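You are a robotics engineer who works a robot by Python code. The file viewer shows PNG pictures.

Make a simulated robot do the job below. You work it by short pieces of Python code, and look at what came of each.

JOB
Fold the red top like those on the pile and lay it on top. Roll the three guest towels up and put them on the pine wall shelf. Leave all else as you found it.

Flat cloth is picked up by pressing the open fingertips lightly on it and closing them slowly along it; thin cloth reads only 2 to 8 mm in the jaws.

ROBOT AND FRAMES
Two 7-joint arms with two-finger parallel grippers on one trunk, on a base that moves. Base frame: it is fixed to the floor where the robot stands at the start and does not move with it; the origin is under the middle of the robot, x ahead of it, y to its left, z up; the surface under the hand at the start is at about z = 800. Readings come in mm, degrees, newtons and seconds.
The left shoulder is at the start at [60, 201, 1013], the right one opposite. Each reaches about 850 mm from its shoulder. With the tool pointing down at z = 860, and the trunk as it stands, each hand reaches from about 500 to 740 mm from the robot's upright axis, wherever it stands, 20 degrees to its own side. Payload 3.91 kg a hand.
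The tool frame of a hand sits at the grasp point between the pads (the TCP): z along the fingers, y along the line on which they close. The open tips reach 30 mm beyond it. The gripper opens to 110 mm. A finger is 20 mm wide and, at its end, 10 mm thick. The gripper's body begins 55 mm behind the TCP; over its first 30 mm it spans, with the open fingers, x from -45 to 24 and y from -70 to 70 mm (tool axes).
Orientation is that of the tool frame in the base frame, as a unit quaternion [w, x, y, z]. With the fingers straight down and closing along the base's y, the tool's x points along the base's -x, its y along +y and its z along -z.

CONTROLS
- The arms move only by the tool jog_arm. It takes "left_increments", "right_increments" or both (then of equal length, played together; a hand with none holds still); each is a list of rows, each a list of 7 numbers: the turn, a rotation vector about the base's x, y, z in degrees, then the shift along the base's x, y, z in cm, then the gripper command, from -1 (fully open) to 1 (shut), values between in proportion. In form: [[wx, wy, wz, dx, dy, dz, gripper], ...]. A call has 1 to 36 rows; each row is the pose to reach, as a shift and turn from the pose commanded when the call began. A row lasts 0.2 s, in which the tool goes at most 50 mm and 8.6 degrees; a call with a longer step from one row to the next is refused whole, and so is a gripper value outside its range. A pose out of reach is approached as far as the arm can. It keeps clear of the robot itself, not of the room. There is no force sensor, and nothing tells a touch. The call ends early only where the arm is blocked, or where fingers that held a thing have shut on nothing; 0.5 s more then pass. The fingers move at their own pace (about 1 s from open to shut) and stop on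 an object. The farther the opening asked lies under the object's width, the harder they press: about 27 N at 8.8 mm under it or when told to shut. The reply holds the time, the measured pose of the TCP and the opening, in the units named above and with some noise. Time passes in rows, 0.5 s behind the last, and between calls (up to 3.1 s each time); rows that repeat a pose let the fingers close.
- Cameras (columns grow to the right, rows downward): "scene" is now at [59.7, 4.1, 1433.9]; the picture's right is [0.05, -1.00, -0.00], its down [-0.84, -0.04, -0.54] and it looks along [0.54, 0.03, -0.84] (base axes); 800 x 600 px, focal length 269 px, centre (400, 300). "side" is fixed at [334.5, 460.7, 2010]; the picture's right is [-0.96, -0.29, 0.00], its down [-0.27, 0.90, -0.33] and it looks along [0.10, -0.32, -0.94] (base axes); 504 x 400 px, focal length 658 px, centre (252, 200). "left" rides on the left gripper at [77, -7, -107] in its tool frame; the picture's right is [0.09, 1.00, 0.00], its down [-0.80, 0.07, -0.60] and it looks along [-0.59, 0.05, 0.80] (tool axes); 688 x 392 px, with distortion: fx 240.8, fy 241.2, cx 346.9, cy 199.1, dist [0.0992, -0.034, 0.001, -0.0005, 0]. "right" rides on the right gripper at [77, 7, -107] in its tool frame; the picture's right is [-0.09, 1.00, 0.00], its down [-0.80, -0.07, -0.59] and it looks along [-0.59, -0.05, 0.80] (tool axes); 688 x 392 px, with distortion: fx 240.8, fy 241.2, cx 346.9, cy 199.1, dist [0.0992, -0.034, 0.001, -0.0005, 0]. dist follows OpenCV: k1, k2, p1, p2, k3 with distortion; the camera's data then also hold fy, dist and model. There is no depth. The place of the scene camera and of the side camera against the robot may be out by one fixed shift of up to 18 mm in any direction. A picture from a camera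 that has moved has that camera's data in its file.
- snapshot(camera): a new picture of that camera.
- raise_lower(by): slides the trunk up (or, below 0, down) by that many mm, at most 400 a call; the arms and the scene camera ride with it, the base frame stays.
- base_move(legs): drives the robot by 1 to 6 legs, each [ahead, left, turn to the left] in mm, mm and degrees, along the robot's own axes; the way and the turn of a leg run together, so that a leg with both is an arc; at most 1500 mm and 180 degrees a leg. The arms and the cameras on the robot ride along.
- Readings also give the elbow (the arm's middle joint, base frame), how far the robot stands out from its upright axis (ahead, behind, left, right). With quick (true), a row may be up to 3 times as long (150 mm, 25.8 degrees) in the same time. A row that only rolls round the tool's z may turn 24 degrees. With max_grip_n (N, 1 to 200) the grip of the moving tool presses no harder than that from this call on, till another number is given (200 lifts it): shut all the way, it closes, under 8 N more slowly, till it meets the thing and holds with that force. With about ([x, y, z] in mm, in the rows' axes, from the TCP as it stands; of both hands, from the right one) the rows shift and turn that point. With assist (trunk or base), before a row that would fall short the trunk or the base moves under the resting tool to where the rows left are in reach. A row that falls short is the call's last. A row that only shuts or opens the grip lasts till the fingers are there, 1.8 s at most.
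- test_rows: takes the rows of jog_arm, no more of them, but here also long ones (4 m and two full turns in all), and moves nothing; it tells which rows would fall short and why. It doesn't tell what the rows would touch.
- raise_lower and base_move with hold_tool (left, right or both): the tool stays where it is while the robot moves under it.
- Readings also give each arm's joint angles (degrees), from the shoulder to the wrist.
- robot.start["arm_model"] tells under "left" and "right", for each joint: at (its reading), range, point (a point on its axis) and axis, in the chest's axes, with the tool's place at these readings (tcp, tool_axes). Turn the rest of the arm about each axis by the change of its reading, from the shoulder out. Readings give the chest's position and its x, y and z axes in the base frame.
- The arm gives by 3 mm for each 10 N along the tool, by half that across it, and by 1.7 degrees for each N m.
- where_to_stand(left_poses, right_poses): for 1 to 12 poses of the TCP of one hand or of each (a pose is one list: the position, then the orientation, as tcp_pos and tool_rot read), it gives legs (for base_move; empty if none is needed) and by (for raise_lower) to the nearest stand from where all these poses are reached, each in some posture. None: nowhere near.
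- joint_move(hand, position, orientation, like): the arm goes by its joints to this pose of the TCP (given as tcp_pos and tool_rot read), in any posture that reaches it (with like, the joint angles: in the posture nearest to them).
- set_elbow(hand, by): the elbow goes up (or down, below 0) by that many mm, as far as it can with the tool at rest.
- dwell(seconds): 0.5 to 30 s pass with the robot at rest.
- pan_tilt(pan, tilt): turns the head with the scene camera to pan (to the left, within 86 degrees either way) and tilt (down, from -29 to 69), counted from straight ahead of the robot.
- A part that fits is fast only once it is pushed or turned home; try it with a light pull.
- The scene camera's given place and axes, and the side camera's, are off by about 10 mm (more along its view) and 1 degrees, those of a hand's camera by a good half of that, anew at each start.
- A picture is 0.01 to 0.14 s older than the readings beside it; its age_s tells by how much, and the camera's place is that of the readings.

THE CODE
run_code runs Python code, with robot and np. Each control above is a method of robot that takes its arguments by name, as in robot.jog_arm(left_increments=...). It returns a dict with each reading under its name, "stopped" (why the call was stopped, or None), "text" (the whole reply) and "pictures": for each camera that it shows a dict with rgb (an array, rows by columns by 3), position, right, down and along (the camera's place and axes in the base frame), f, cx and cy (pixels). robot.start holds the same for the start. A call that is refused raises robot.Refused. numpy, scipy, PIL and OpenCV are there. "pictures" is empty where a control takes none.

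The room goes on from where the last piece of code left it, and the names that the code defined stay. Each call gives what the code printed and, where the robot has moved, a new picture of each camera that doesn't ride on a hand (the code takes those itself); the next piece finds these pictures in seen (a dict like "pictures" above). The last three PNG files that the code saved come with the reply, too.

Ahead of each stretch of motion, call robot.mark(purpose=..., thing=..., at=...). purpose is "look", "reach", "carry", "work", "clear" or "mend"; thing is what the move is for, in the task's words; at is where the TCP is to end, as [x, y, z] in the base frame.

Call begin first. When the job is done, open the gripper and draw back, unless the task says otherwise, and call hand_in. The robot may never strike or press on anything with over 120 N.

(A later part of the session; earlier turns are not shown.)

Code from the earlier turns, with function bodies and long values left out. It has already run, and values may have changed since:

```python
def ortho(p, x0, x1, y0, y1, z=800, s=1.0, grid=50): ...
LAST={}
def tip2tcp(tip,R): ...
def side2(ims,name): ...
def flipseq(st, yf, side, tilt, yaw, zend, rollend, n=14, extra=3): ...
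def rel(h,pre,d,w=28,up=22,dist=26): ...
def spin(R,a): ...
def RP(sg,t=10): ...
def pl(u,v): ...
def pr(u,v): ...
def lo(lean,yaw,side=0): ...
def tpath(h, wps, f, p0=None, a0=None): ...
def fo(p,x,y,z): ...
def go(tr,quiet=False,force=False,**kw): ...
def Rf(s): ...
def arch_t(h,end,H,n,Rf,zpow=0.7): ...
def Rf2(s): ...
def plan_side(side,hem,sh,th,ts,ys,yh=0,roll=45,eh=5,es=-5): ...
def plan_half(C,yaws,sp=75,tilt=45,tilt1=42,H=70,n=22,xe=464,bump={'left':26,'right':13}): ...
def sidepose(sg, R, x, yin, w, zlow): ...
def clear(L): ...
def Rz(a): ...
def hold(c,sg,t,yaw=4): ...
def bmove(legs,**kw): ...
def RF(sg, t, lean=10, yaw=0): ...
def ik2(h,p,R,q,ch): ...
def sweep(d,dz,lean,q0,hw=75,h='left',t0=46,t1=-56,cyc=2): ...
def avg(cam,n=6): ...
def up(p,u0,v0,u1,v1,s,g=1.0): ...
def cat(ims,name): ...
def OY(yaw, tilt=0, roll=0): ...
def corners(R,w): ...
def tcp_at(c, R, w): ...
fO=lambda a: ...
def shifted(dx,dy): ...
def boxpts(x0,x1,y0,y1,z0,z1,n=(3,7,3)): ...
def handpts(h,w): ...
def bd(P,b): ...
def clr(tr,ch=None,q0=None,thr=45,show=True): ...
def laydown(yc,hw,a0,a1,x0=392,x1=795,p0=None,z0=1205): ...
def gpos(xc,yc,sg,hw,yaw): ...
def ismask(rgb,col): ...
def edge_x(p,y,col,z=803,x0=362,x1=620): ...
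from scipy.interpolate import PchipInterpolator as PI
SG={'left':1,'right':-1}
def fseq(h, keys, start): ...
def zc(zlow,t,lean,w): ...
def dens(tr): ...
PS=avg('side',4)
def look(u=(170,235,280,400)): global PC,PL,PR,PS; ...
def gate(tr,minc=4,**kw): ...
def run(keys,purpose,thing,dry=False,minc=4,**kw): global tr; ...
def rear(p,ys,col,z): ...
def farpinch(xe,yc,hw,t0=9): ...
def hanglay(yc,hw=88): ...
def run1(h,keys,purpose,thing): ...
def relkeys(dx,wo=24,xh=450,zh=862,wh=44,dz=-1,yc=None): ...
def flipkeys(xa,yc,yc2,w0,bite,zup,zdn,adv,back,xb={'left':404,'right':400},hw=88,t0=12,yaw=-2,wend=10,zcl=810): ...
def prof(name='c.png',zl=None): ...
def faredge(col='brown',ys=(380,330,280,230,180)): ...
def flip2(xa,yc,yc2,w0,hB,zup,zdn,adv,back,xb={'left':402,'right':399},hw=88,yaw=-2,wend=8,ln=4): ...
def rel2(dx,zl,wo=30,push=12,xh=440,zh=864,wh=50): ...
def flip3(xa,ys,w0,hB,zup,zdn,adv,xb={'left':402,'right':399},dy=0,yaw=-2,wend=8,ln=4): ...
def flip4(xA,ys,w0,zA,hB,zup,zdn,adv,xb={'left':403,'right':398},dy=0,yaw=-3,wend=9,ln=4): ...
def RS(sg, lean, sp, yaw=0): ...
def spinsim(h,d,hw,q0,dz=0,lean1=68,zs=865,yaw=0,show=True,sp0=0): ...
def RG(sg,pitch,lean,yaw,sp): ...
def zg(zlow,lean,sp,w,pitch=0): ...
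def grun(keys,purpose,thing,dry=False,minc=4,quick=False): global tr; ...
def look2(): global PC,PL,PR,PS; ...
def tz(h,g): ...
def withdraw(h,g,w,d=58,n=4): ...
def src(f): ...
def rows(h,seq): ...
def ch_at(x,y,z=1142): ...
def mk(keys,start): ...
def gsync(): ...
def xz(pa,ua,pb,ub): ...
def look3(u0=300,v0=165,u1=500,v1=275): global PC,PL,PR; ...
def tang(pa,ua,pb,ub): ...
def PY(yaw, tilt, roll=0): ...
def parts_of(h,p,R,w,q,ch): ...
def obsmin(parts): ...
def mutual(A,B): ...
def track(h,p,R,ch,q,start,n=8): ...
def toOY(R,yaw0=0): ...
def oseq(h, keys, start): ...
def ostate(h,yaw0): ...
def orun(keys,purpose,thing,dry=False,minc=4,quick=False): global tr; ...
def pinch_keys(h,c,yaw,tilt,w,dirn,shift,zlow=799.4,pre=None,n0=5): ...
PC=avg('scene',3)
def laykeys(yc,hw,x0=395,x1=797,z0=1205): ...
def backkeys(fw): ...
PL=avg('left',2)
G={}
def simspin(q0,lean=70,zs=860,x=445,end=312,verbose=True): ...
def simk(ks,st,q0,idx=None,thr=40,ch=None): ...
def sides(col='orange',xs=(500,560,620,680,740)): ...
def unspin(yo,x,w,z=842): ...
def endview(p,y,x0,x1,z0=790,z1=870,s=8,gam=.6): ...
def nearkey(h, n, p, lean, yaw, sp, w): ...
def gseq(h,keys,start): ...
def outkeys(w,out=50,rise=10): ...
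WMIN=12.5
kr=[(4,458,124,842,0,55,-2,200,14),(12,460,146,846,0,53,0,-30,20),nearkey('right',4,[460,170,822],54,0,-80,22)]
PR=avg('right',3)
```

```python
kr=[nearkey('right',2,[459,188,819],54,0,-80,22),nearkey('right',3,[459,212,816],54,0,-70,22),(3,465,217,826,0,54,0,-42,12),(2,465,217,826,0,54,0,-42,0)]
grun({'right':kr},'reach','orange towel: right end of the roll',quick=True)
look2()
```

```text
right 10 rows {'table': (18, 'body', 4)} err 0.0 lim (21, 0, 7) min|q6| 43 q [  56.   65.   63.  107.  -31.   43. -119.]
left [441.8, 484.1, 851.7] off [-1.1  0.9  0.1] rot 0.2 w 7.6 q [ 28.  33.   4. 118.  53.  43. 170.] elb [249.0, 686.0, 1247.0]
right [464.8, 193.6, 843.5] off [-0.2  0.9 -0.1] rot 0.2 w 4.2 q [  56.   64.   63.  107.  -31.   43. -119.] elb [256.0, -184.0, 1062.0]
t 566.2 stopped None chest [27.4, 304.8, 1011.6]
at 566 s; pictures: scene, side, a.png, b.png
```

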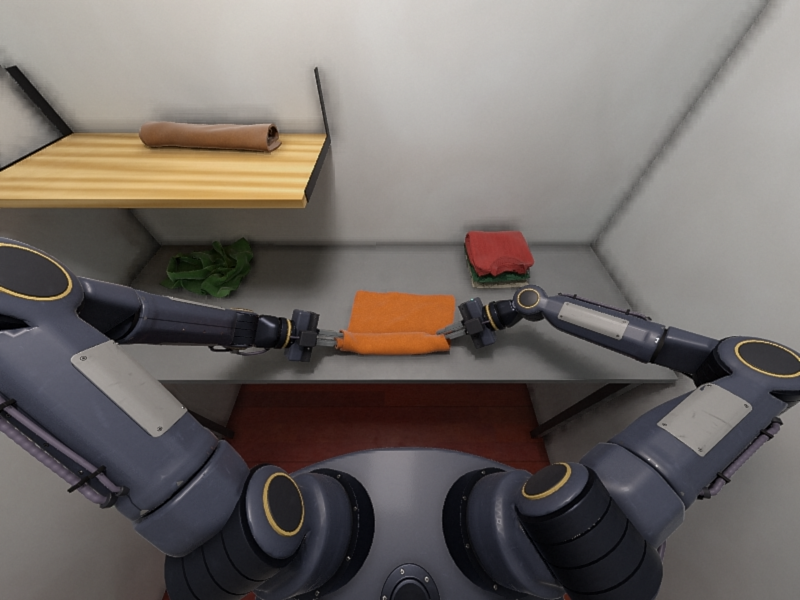

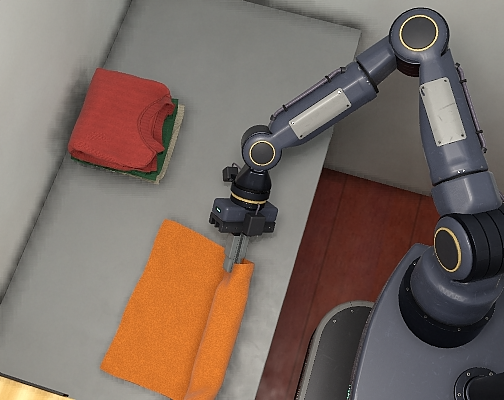

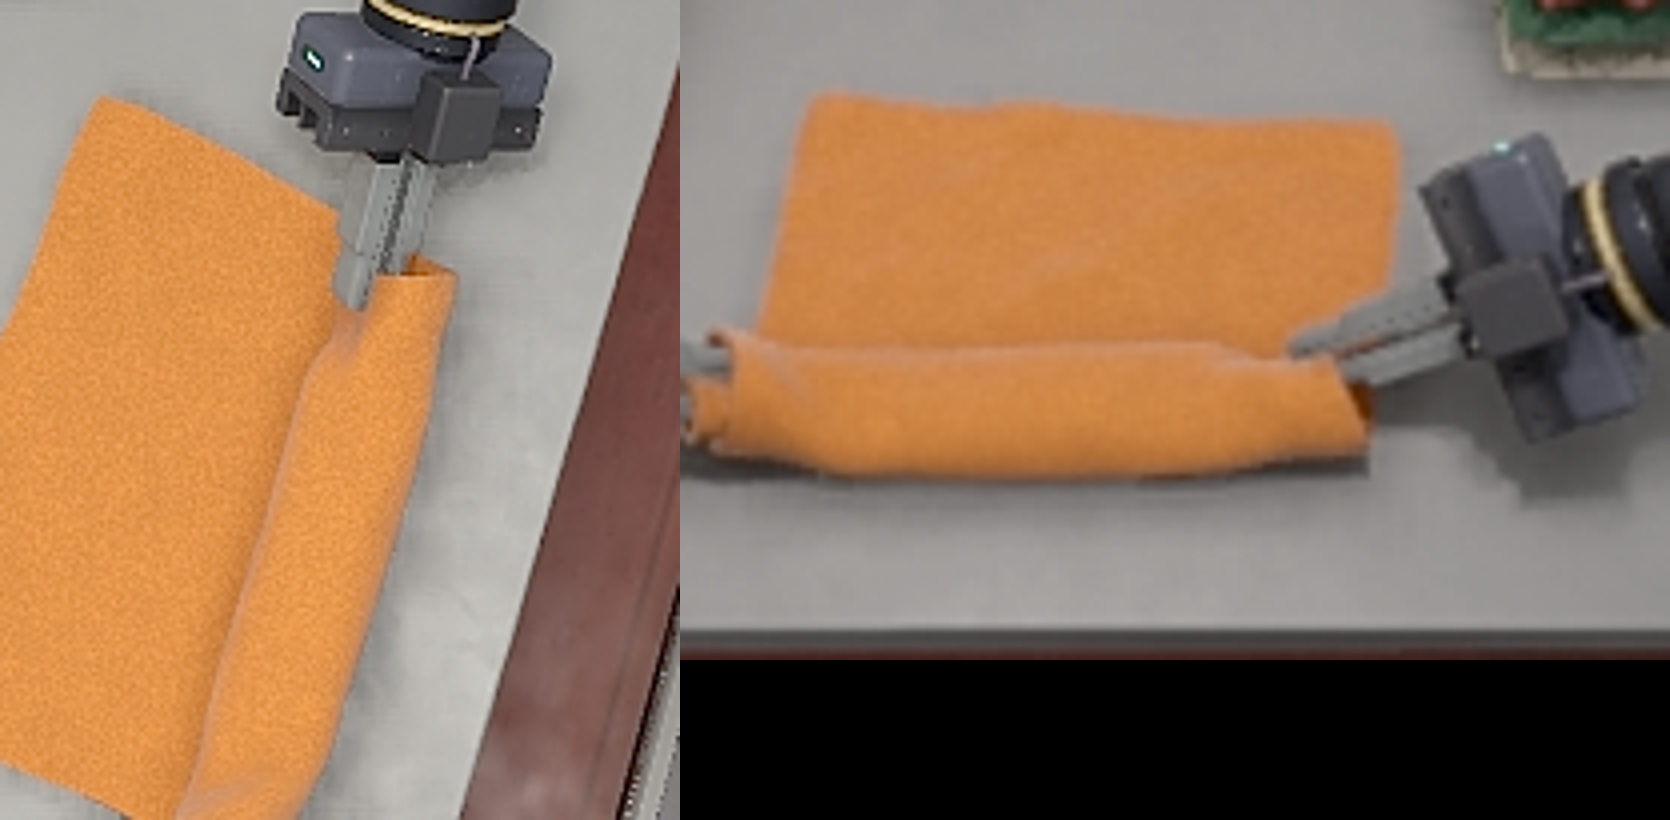

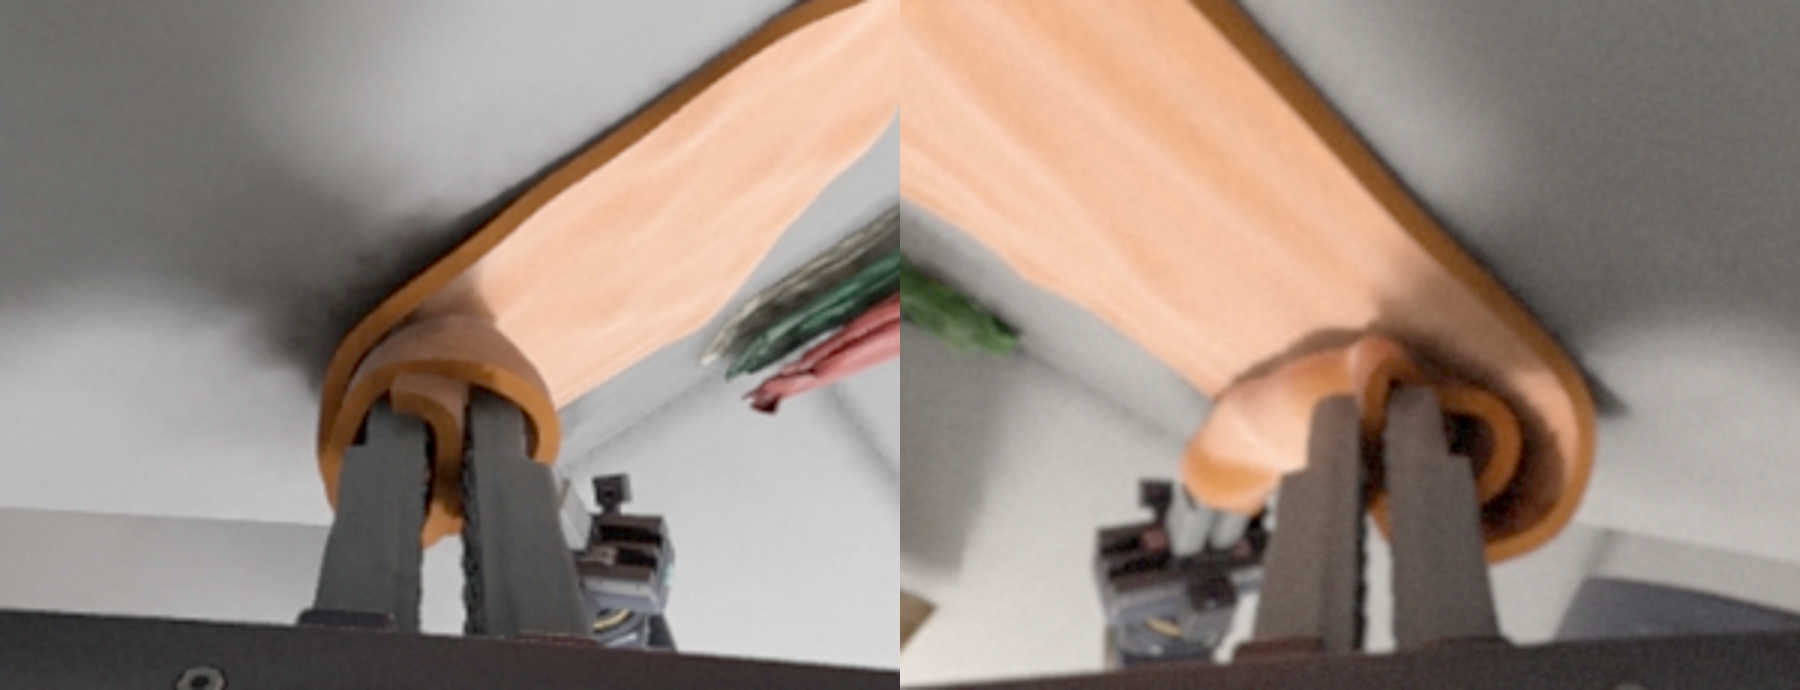

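```python
x,y,z,pt,ln,yw,sp,w=G['left']
WMIN=5
grun({'left':[(4,x-3,y+40,z+3,0,54,15,306,7.5)],'right':[(4,465,204,826,0,54,0,-42,0)]},'clear','orange towel',quick=True); WMIN=12.5
look2(); print(sides(xs=(500,540,580,620)), [float(v) for v in faredge('orange',(430,380,330,280,220))])
```

```text
left 4 rows {} err 0.0 lim (3, 0, 7) min|q6| 45 q [ 31.  33.   2. 113.  46.  50. 164.]
right 4 rows {'table': (21, 'cam', 3)} err 0.0 lim (46, 2, 4) min|q6| 44 q [  58.   65.   63.  106.  -30.   45. -121.]
mutual (273, 'upper', 'upper', 3)
left [439.4, 524.6, 854.0] off [-1.3  1.2 -0.6] rot 0.3 w 8.0 q [ 31.  33.   2. 113.  46.  50. 164.] elb [240.0, 694.0, 1247.0]
right [465.0, 181.1, 843.7] off [0.  1.4 0.1] rot 0.3 w 4.2 q [  58.   64.   63.  106.  -30.   45. -121.] elb [248.0, -189.0, 1060.0]
t 567.5 stopped None chest [27.4, 304.8, 1011.6]
[(500.0, 175.0, 466.0), (540.0, 170.0, 470.0), (580.0, 165.0, 468.0), (620.0, 165.0, 464.0)] [634.0, 630.0, 629.0, 622.0, 624.0]
at 567 s; pictures: scene, side, a.png, b.png
```

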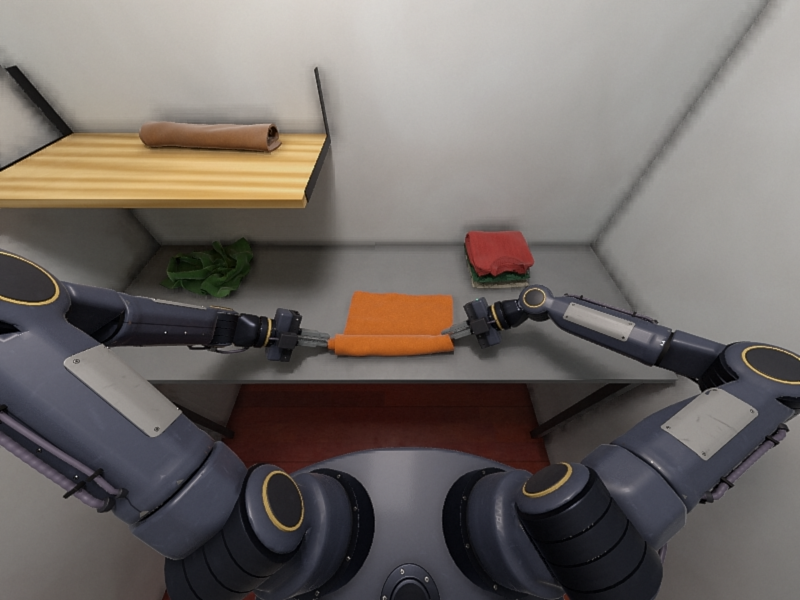

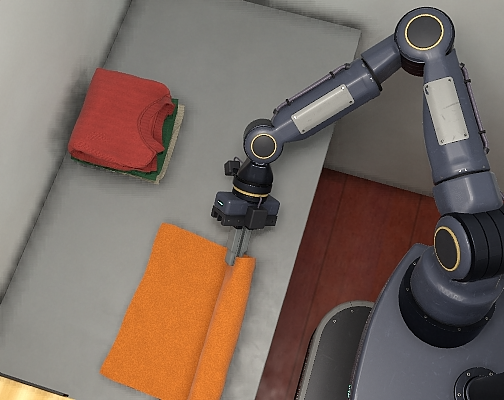

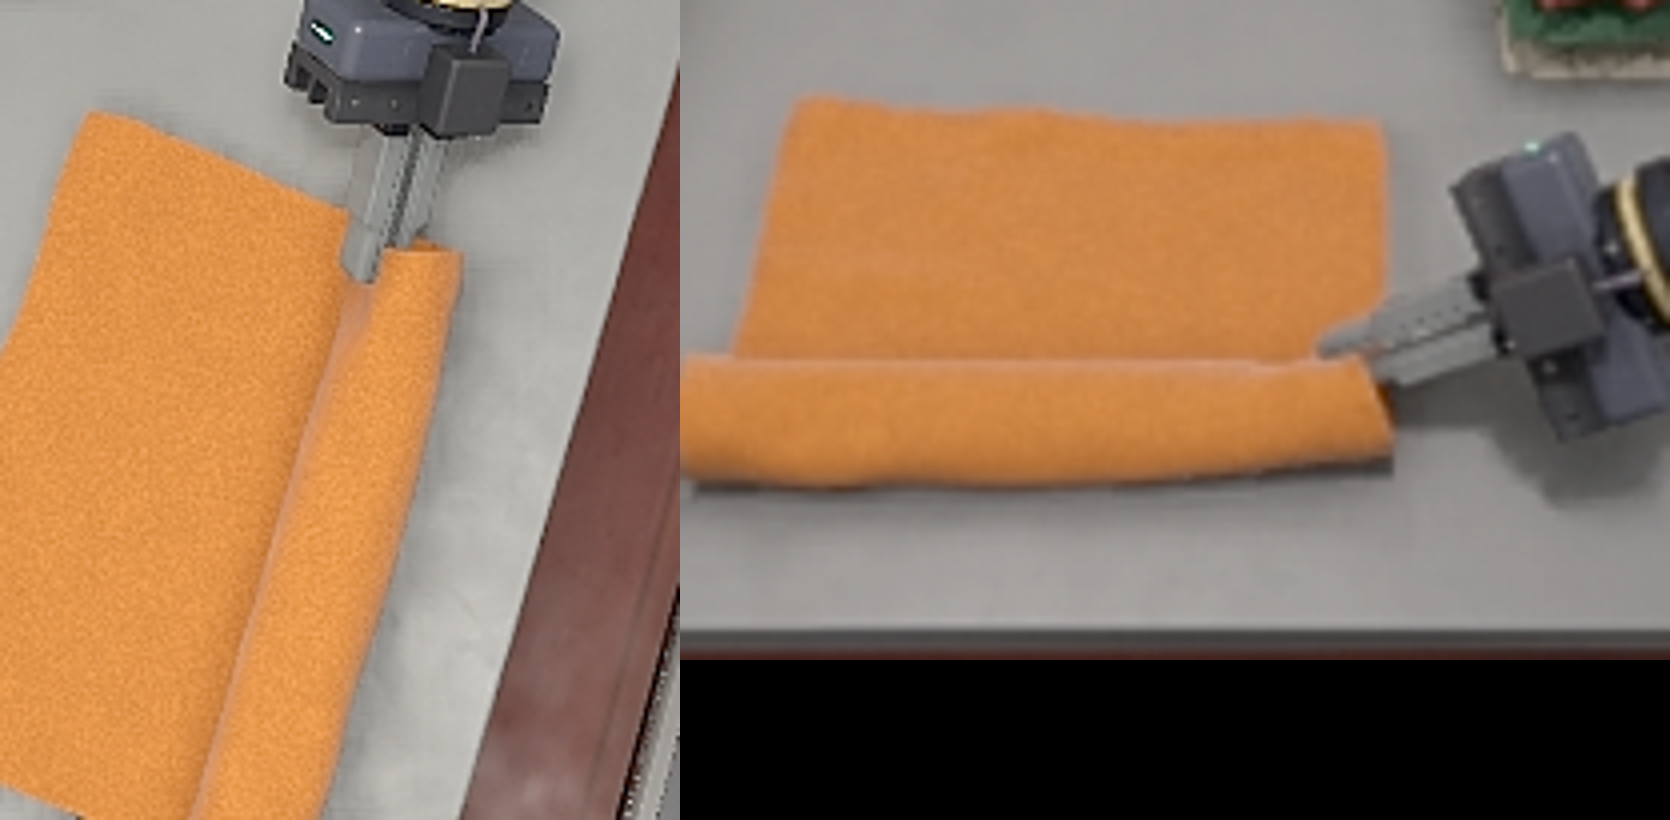

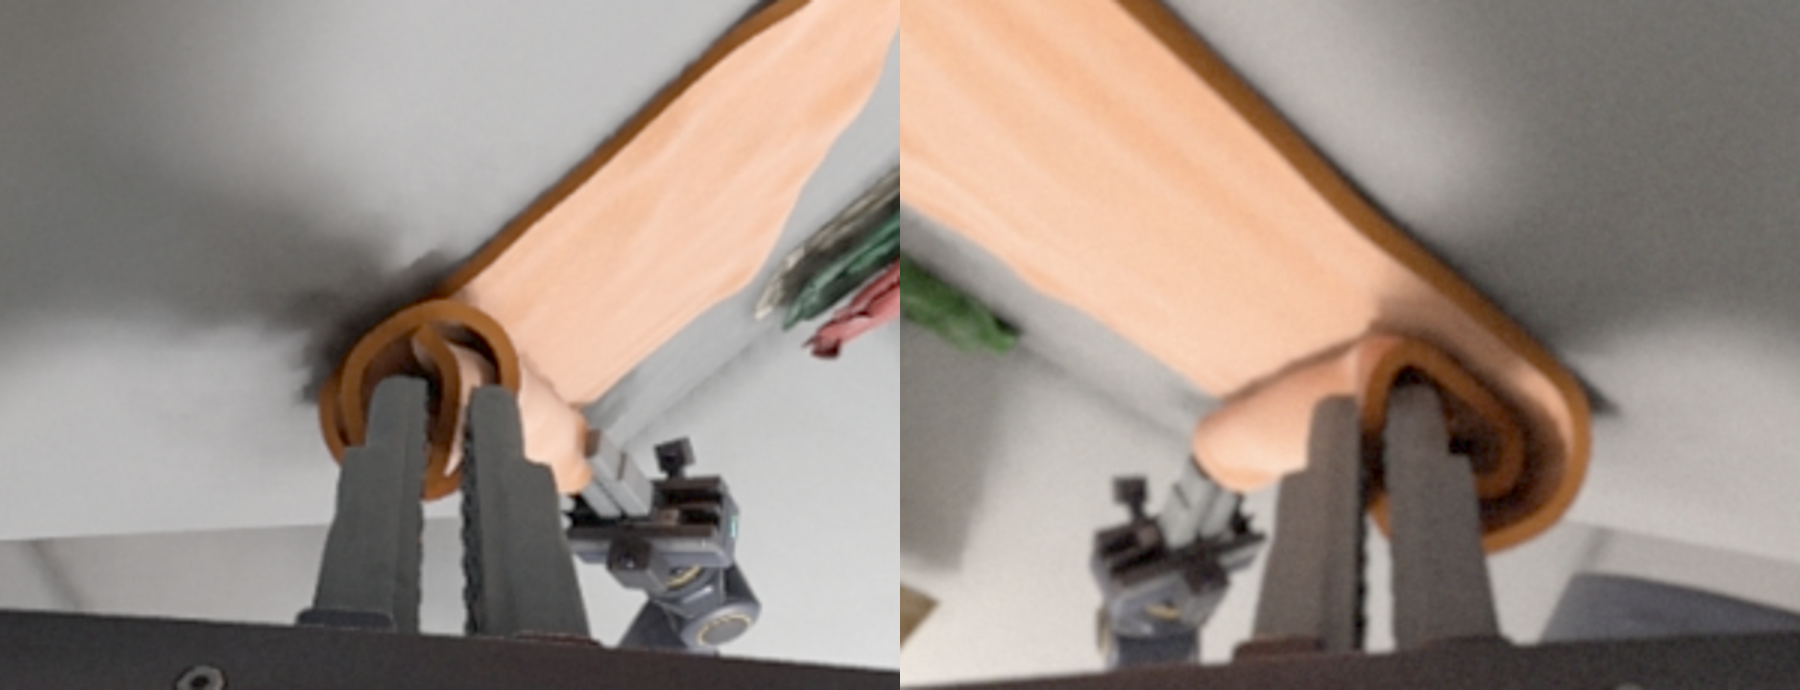

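```python
cat([up(PC,300,305,380,370,10,.7),up(PL,270,90,430,220,5,.6)],'a.png')
side2([ortho(PC,390,520,420,560,z=822,s=6,grid=20)],'b.png')
```

```text
at 567 s; pictures: a.png, b.png
```

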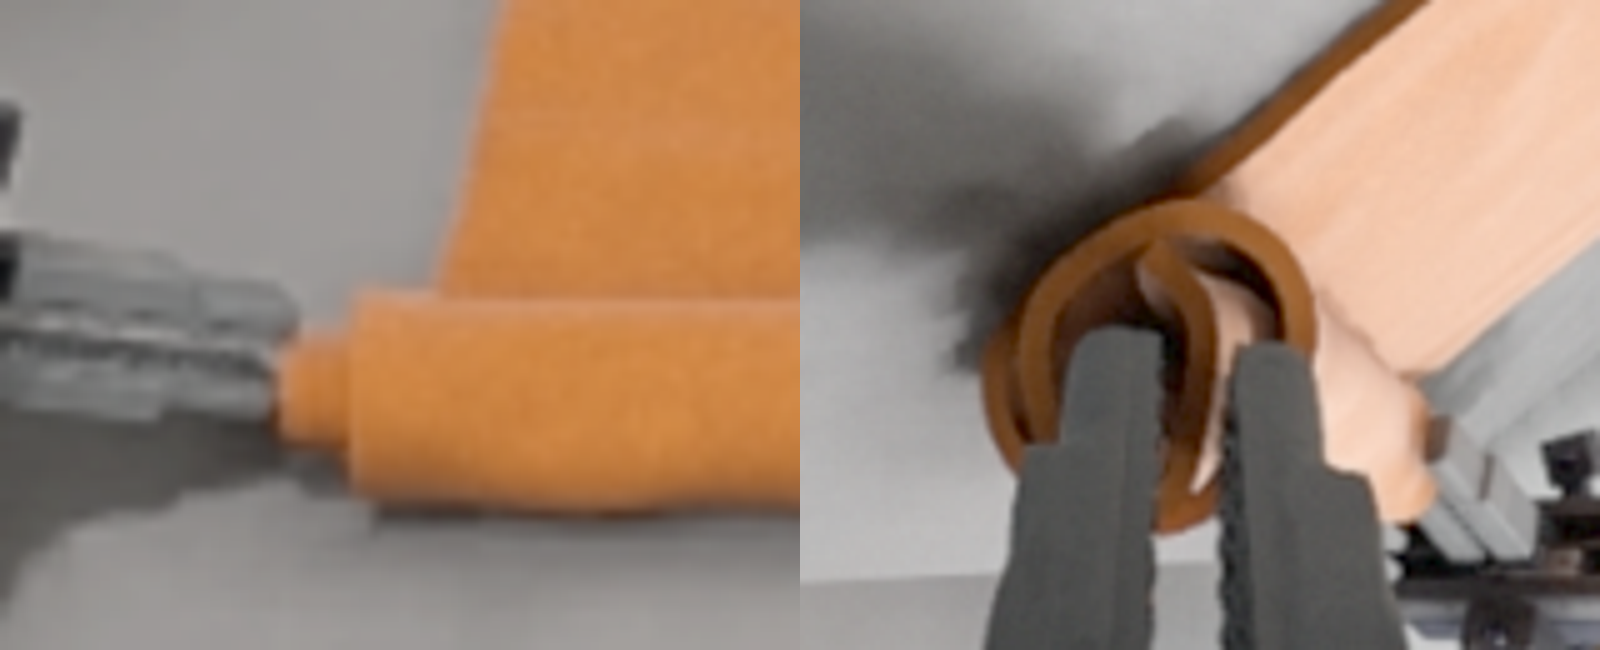

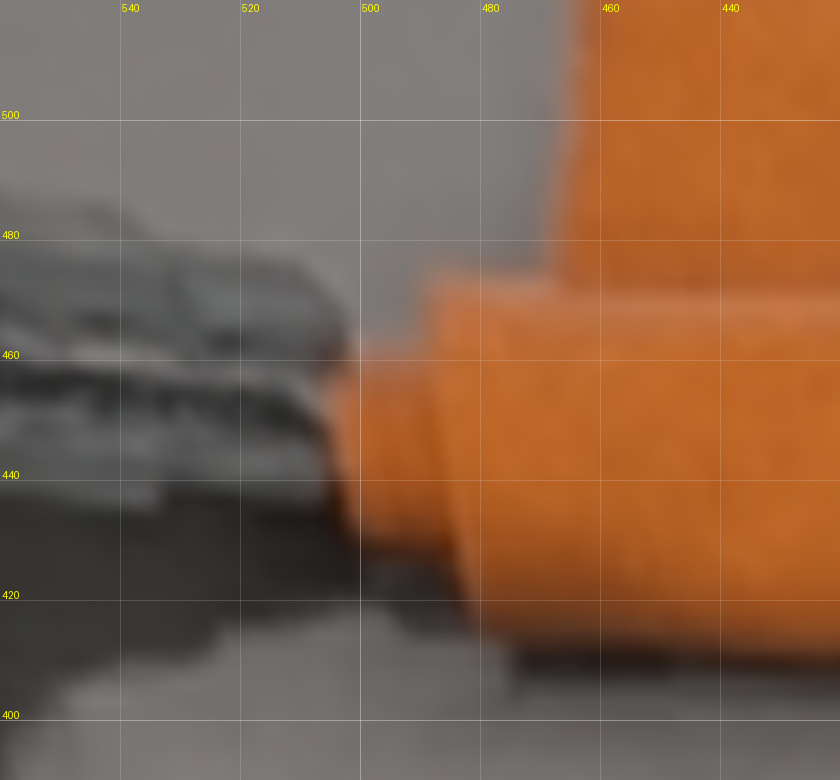

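```python
kl=[(3,446,524,843,0,55,10,285,14),(4,448,528,846,0,55,4,205,18),(12,450,530,848,0,53,0,-30,22),nearkey('left',4,[448,522,824],54,0,-78,24)]
simk({'left':kl},G,{'left':LAST['left_joint angles']})
grun({'left':kl},'reach','orange towel: left end of the roll',quick=True)
PL=avg('left',3); PC=avg('scene',3); cat([up(PL,240,50,460,230,4,.6),endview(PL,494,400,510)],'b.png'); side2([ortho(PC,390,520,420,560,z=822,s=5,grid=20)],'a.png')
```

```text
left 2 [ 35.  34.   4. 107.  38.  58. 146.] 0.0 [ 239.  706. 1237.]
left 6 [ 47.  38.  22. 102.  22.  59.  76.] 0.0 [ 225.  741. 1211.]
left 18 [  75.   68.   79.   99.  -36.   68. -112.] 0.0 [ 163.  835. 1026.]
left 22 [  75.   79.   86.  100.  -47.   72. -151.] 0.0 [167. 831. 963.]
left 23 rows {'table': (27, 'body', 4)} err 0.0 lim (11, 0, 7) min|q6| 54 q [  75.   79.   86.  100.  -47.   72. -151.]
left 23 rows {'table': (27, 'body', 4)} err 0.0 lim (11, 0, 7) min|q6| 54 q [  75.   79.   86.  100.  -47.   72. -151.]
left [451.2, 537.4, 854.9] off [-0.3  0.9 -0.2] rot 0.4 w 22.0 q [  76.   78.   85.  101.  -46.   71. -152.] elb [166.0, 832.0, 969.0]
right [464.9, 181.5, 843.7] off [-0.1  1.8  0.1] rot 0.3 w 4.2 q [  58.   64.   63.  106.  -30.   45. -121.] elb [248.0, -189.0, 1060.0]
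t 572.5 stopped None chest [27.3, 305.1, 1012.3]
at 572 s; pictures: scene, side, b.png, a.png
```

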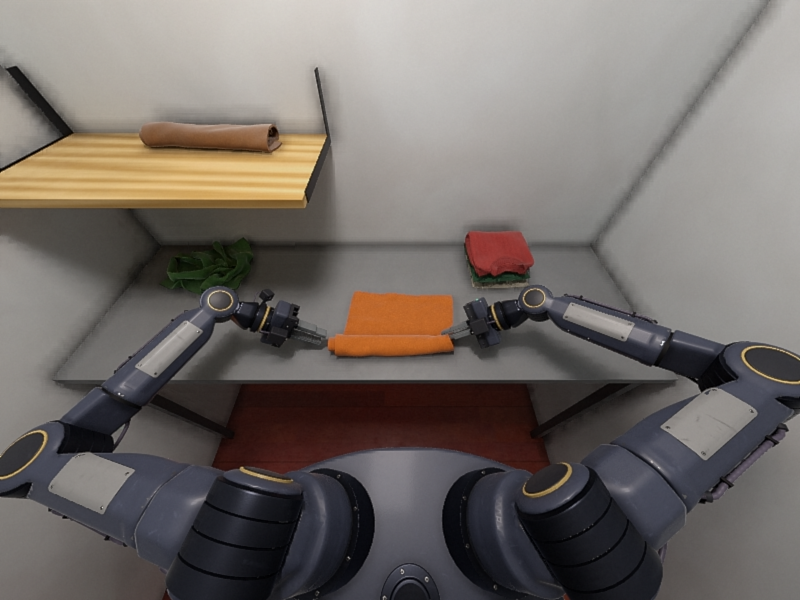

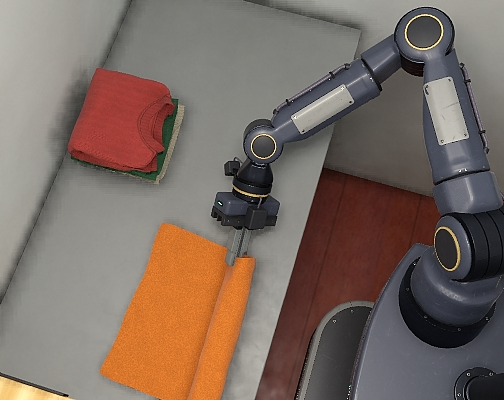

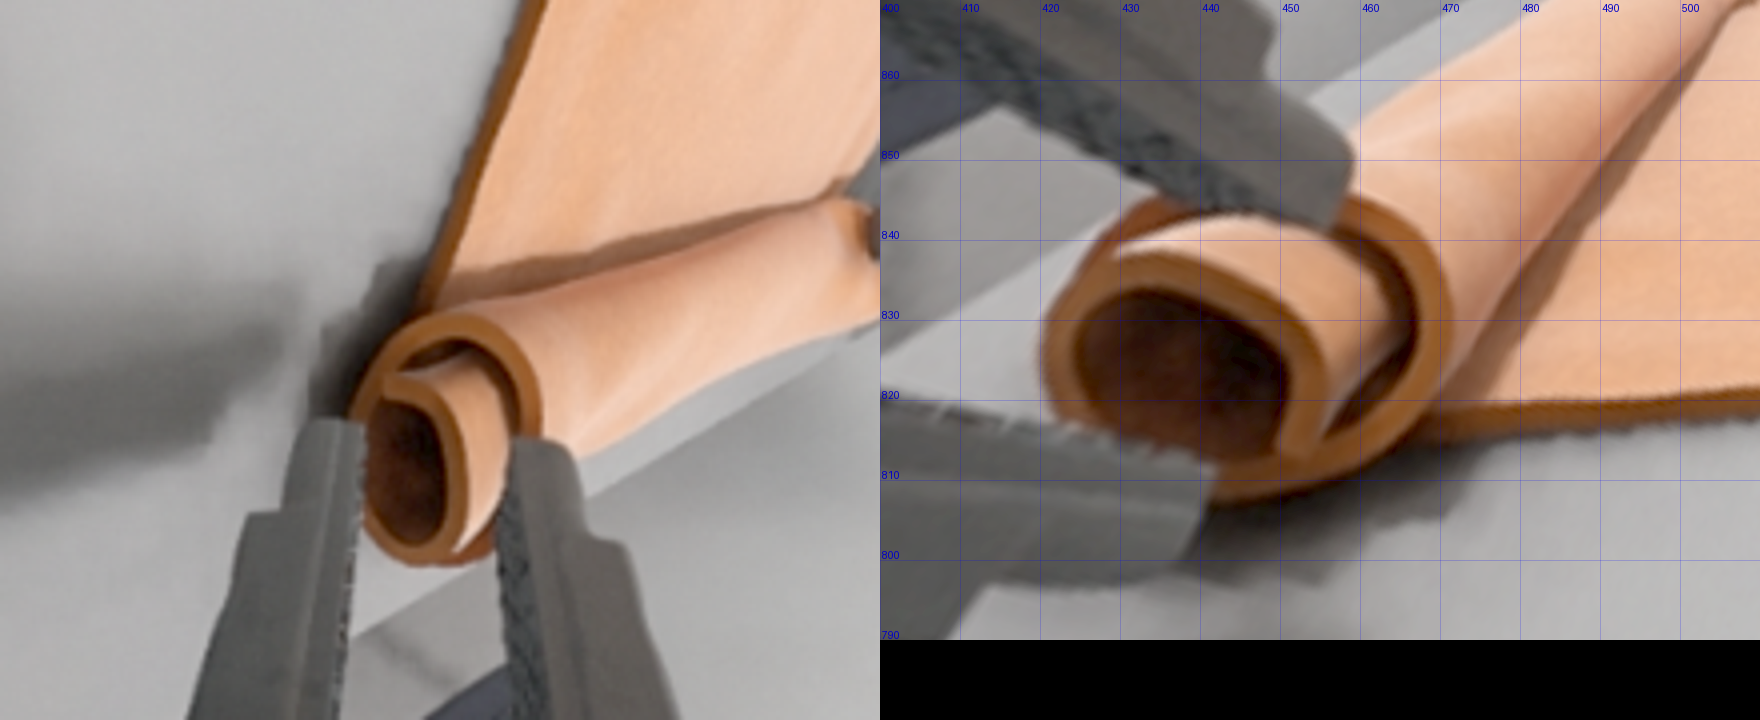

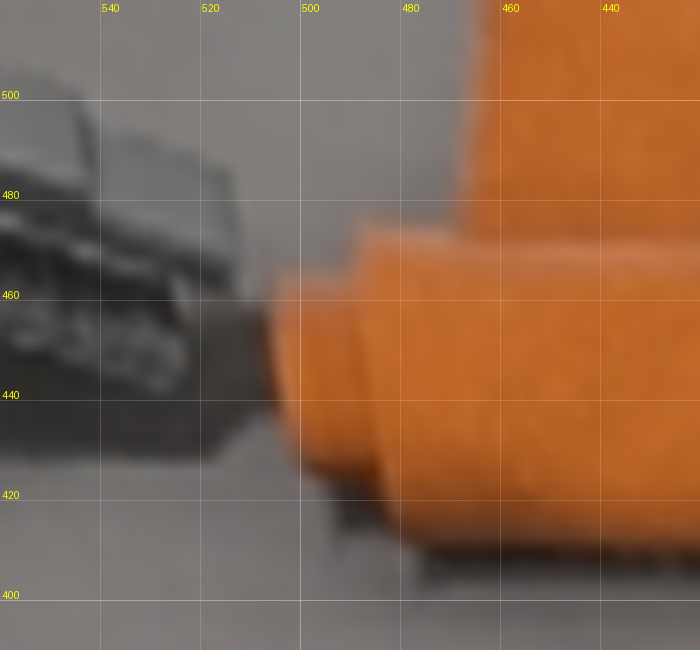

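```python
kl=[nearkey('left',2,[444,503,827],55,0,-78,30),nearkey('left',2,[443,481,823],56,0,-76,31),nearkey('left',3,[444,455,820],56,0,-68,30),(3,451,450,829,0,55,0,-44,12),(2,451,450,829,0,55,0,-44,0)]
grun({'left':kl},'reach','orange towel: left end of the roll',quick=True)
look2(); print(sides(xs=(500,540,580,620)), [float(v) for v in faredge('orange',(430,380,330,280,220))]); side2([ortho(PC,390,660,130,560,z=822,s=3,grid=20)],'a.png')
```

```text
left 12 rows {'table': (21, 'body', 7)} err 0.0 lim (21, 0, 7) min|q6| 57 q [  69.   73.   76.  106.  -42.   57. -117.]
left [450.4, 475.0, 845.9] off [-0.6  0.4 -0.3] rot 0.3 w 5.3 q [  70.   74.   76.  106.  -42.   57. -117.] elb [197.0, 825.0, 997.0]
right [464.9, 181.4, 843.7] off [-0.1  1.7  0.1] rot 0.3 w 4.2 q [  58.   64.   63.  106.  -30.   45. -121.] elb [248.0, -189.0, 1060.0]
t 574.9 stopped None chest [27.3, 305.0, 1011.8]
[(500.0, 175.0, 466.0), (540.0, 170.0, 468.0), (580.0, 165.0, 468.0), (620.0, 165.0, 466.0)] [630.0, 628.0, 627.0, 624.0, 624.0]
at 575 s; pictures: scene, side, b.png, a.png
```

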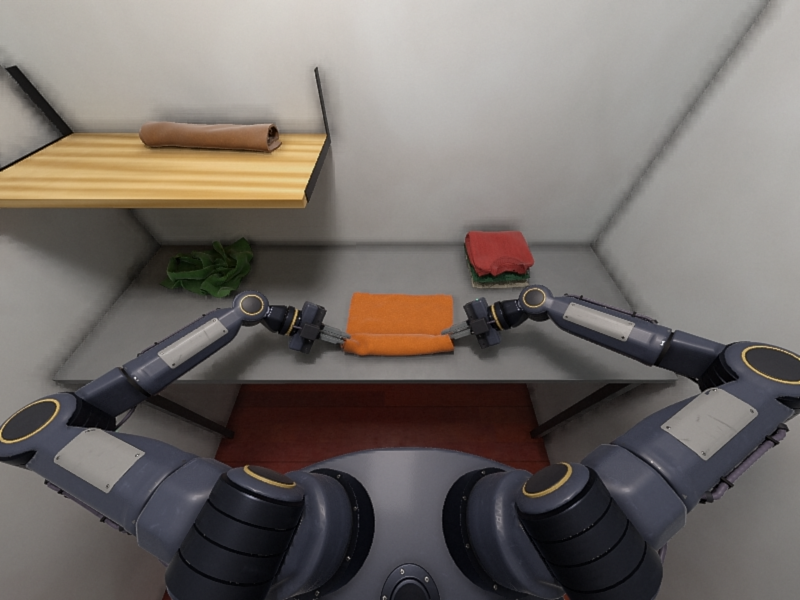

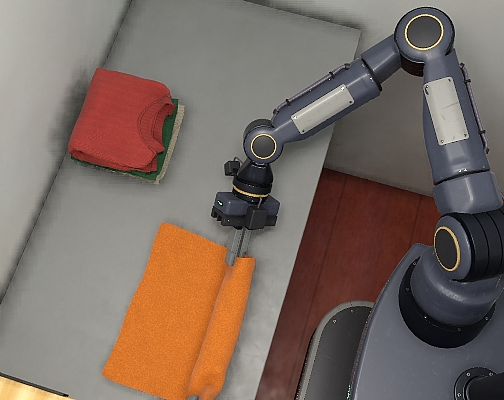

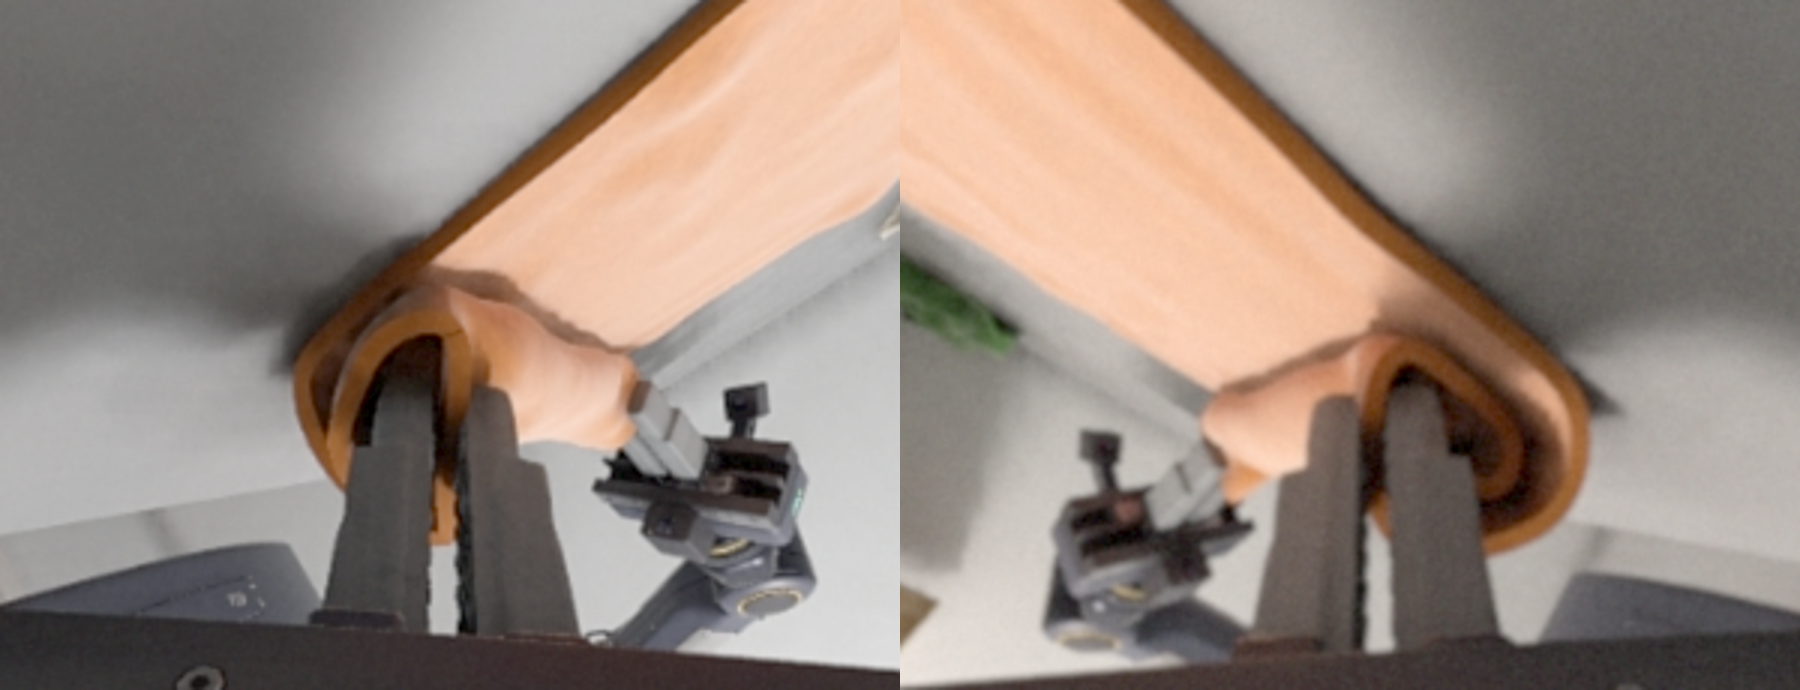

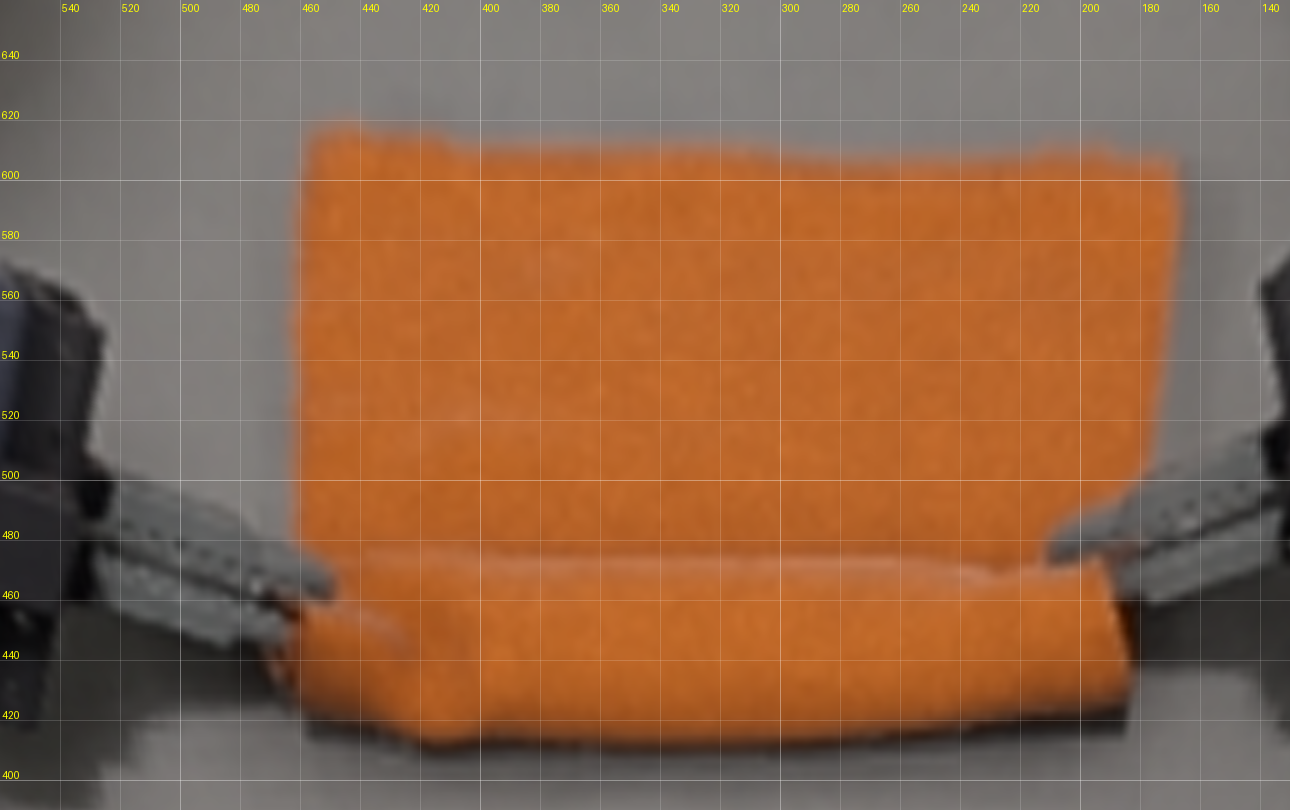

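```python
k1={'left':[(3,450,451,846,0,62,0,-14,0),(11,452,452,858,0,68,0,160,0)],
    'right':[(3,462,198,846,0,62,0,-14,0),(11,460,195,858,0,68,0,155,0)]}
grun(k1,'work','orange towel: wind it up',quick=True)
def look2():
    global PS,PC,PL,PR
    PS=avg('side',3); PC=avg('scene',3); PL=avg('left',2); PR=avg('right',2)
    cat([up(PS,130,200,300,400,4,.7),up(PC,320,280,490,380,6,.7)],'a.png')
    cat([up(PL,200,30,500,260,3,.6),up(PR,190,30,490,260,3,.6)],'b.png')
look2(); print(sides(xs=(490,510,530)), [v for v in faredge('orange',(430,380,330,280,220))])
```

```text
left 14 rows {'table': (11, 'cam', 2)} err 0.0 lim (45, 0, 2) min|q6| 53 q [ 51.  48.  35. 103.  22.  57.  33.]
right 14 rows {'table': (11, 'cam', 2)} err 0.0 lim (46, 0, 4) min|q6| 46 q [ 40.  47.  26. 104.  33.  55.  22.]
mutual (273, 'upper', 'upper', 13)
left [452.0, 480.3, 869.3] off [0.  0.5 0.1] rot 0.2 w 4.6 q [ 51.  48.  34. 103.  23.  57.  32.] elb [243.0, 766.0, 1160.0]
right [460.1, 168.6, 869.0] off [ 0.1  1.4 -0.2] rot 0.1 w 3.8 q [ 40.  46.  25. 104.  34.  55.  21.] elb [275.0, -122.0, 1178.0]
t 578.8 stopped None chest [27.5, 305.0, 1012.2]
[(490.0, 165.0, 463.0), (510.0, 167.0, 468.0), (530.0, 167.0, 467.0)] [np.float64(544.0), np.float64(545.0), np.float64(549.0), np.float64(549.0), np.float64(558.0)]
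at 579 s; pictures: scene, side, a.png, b.png
```

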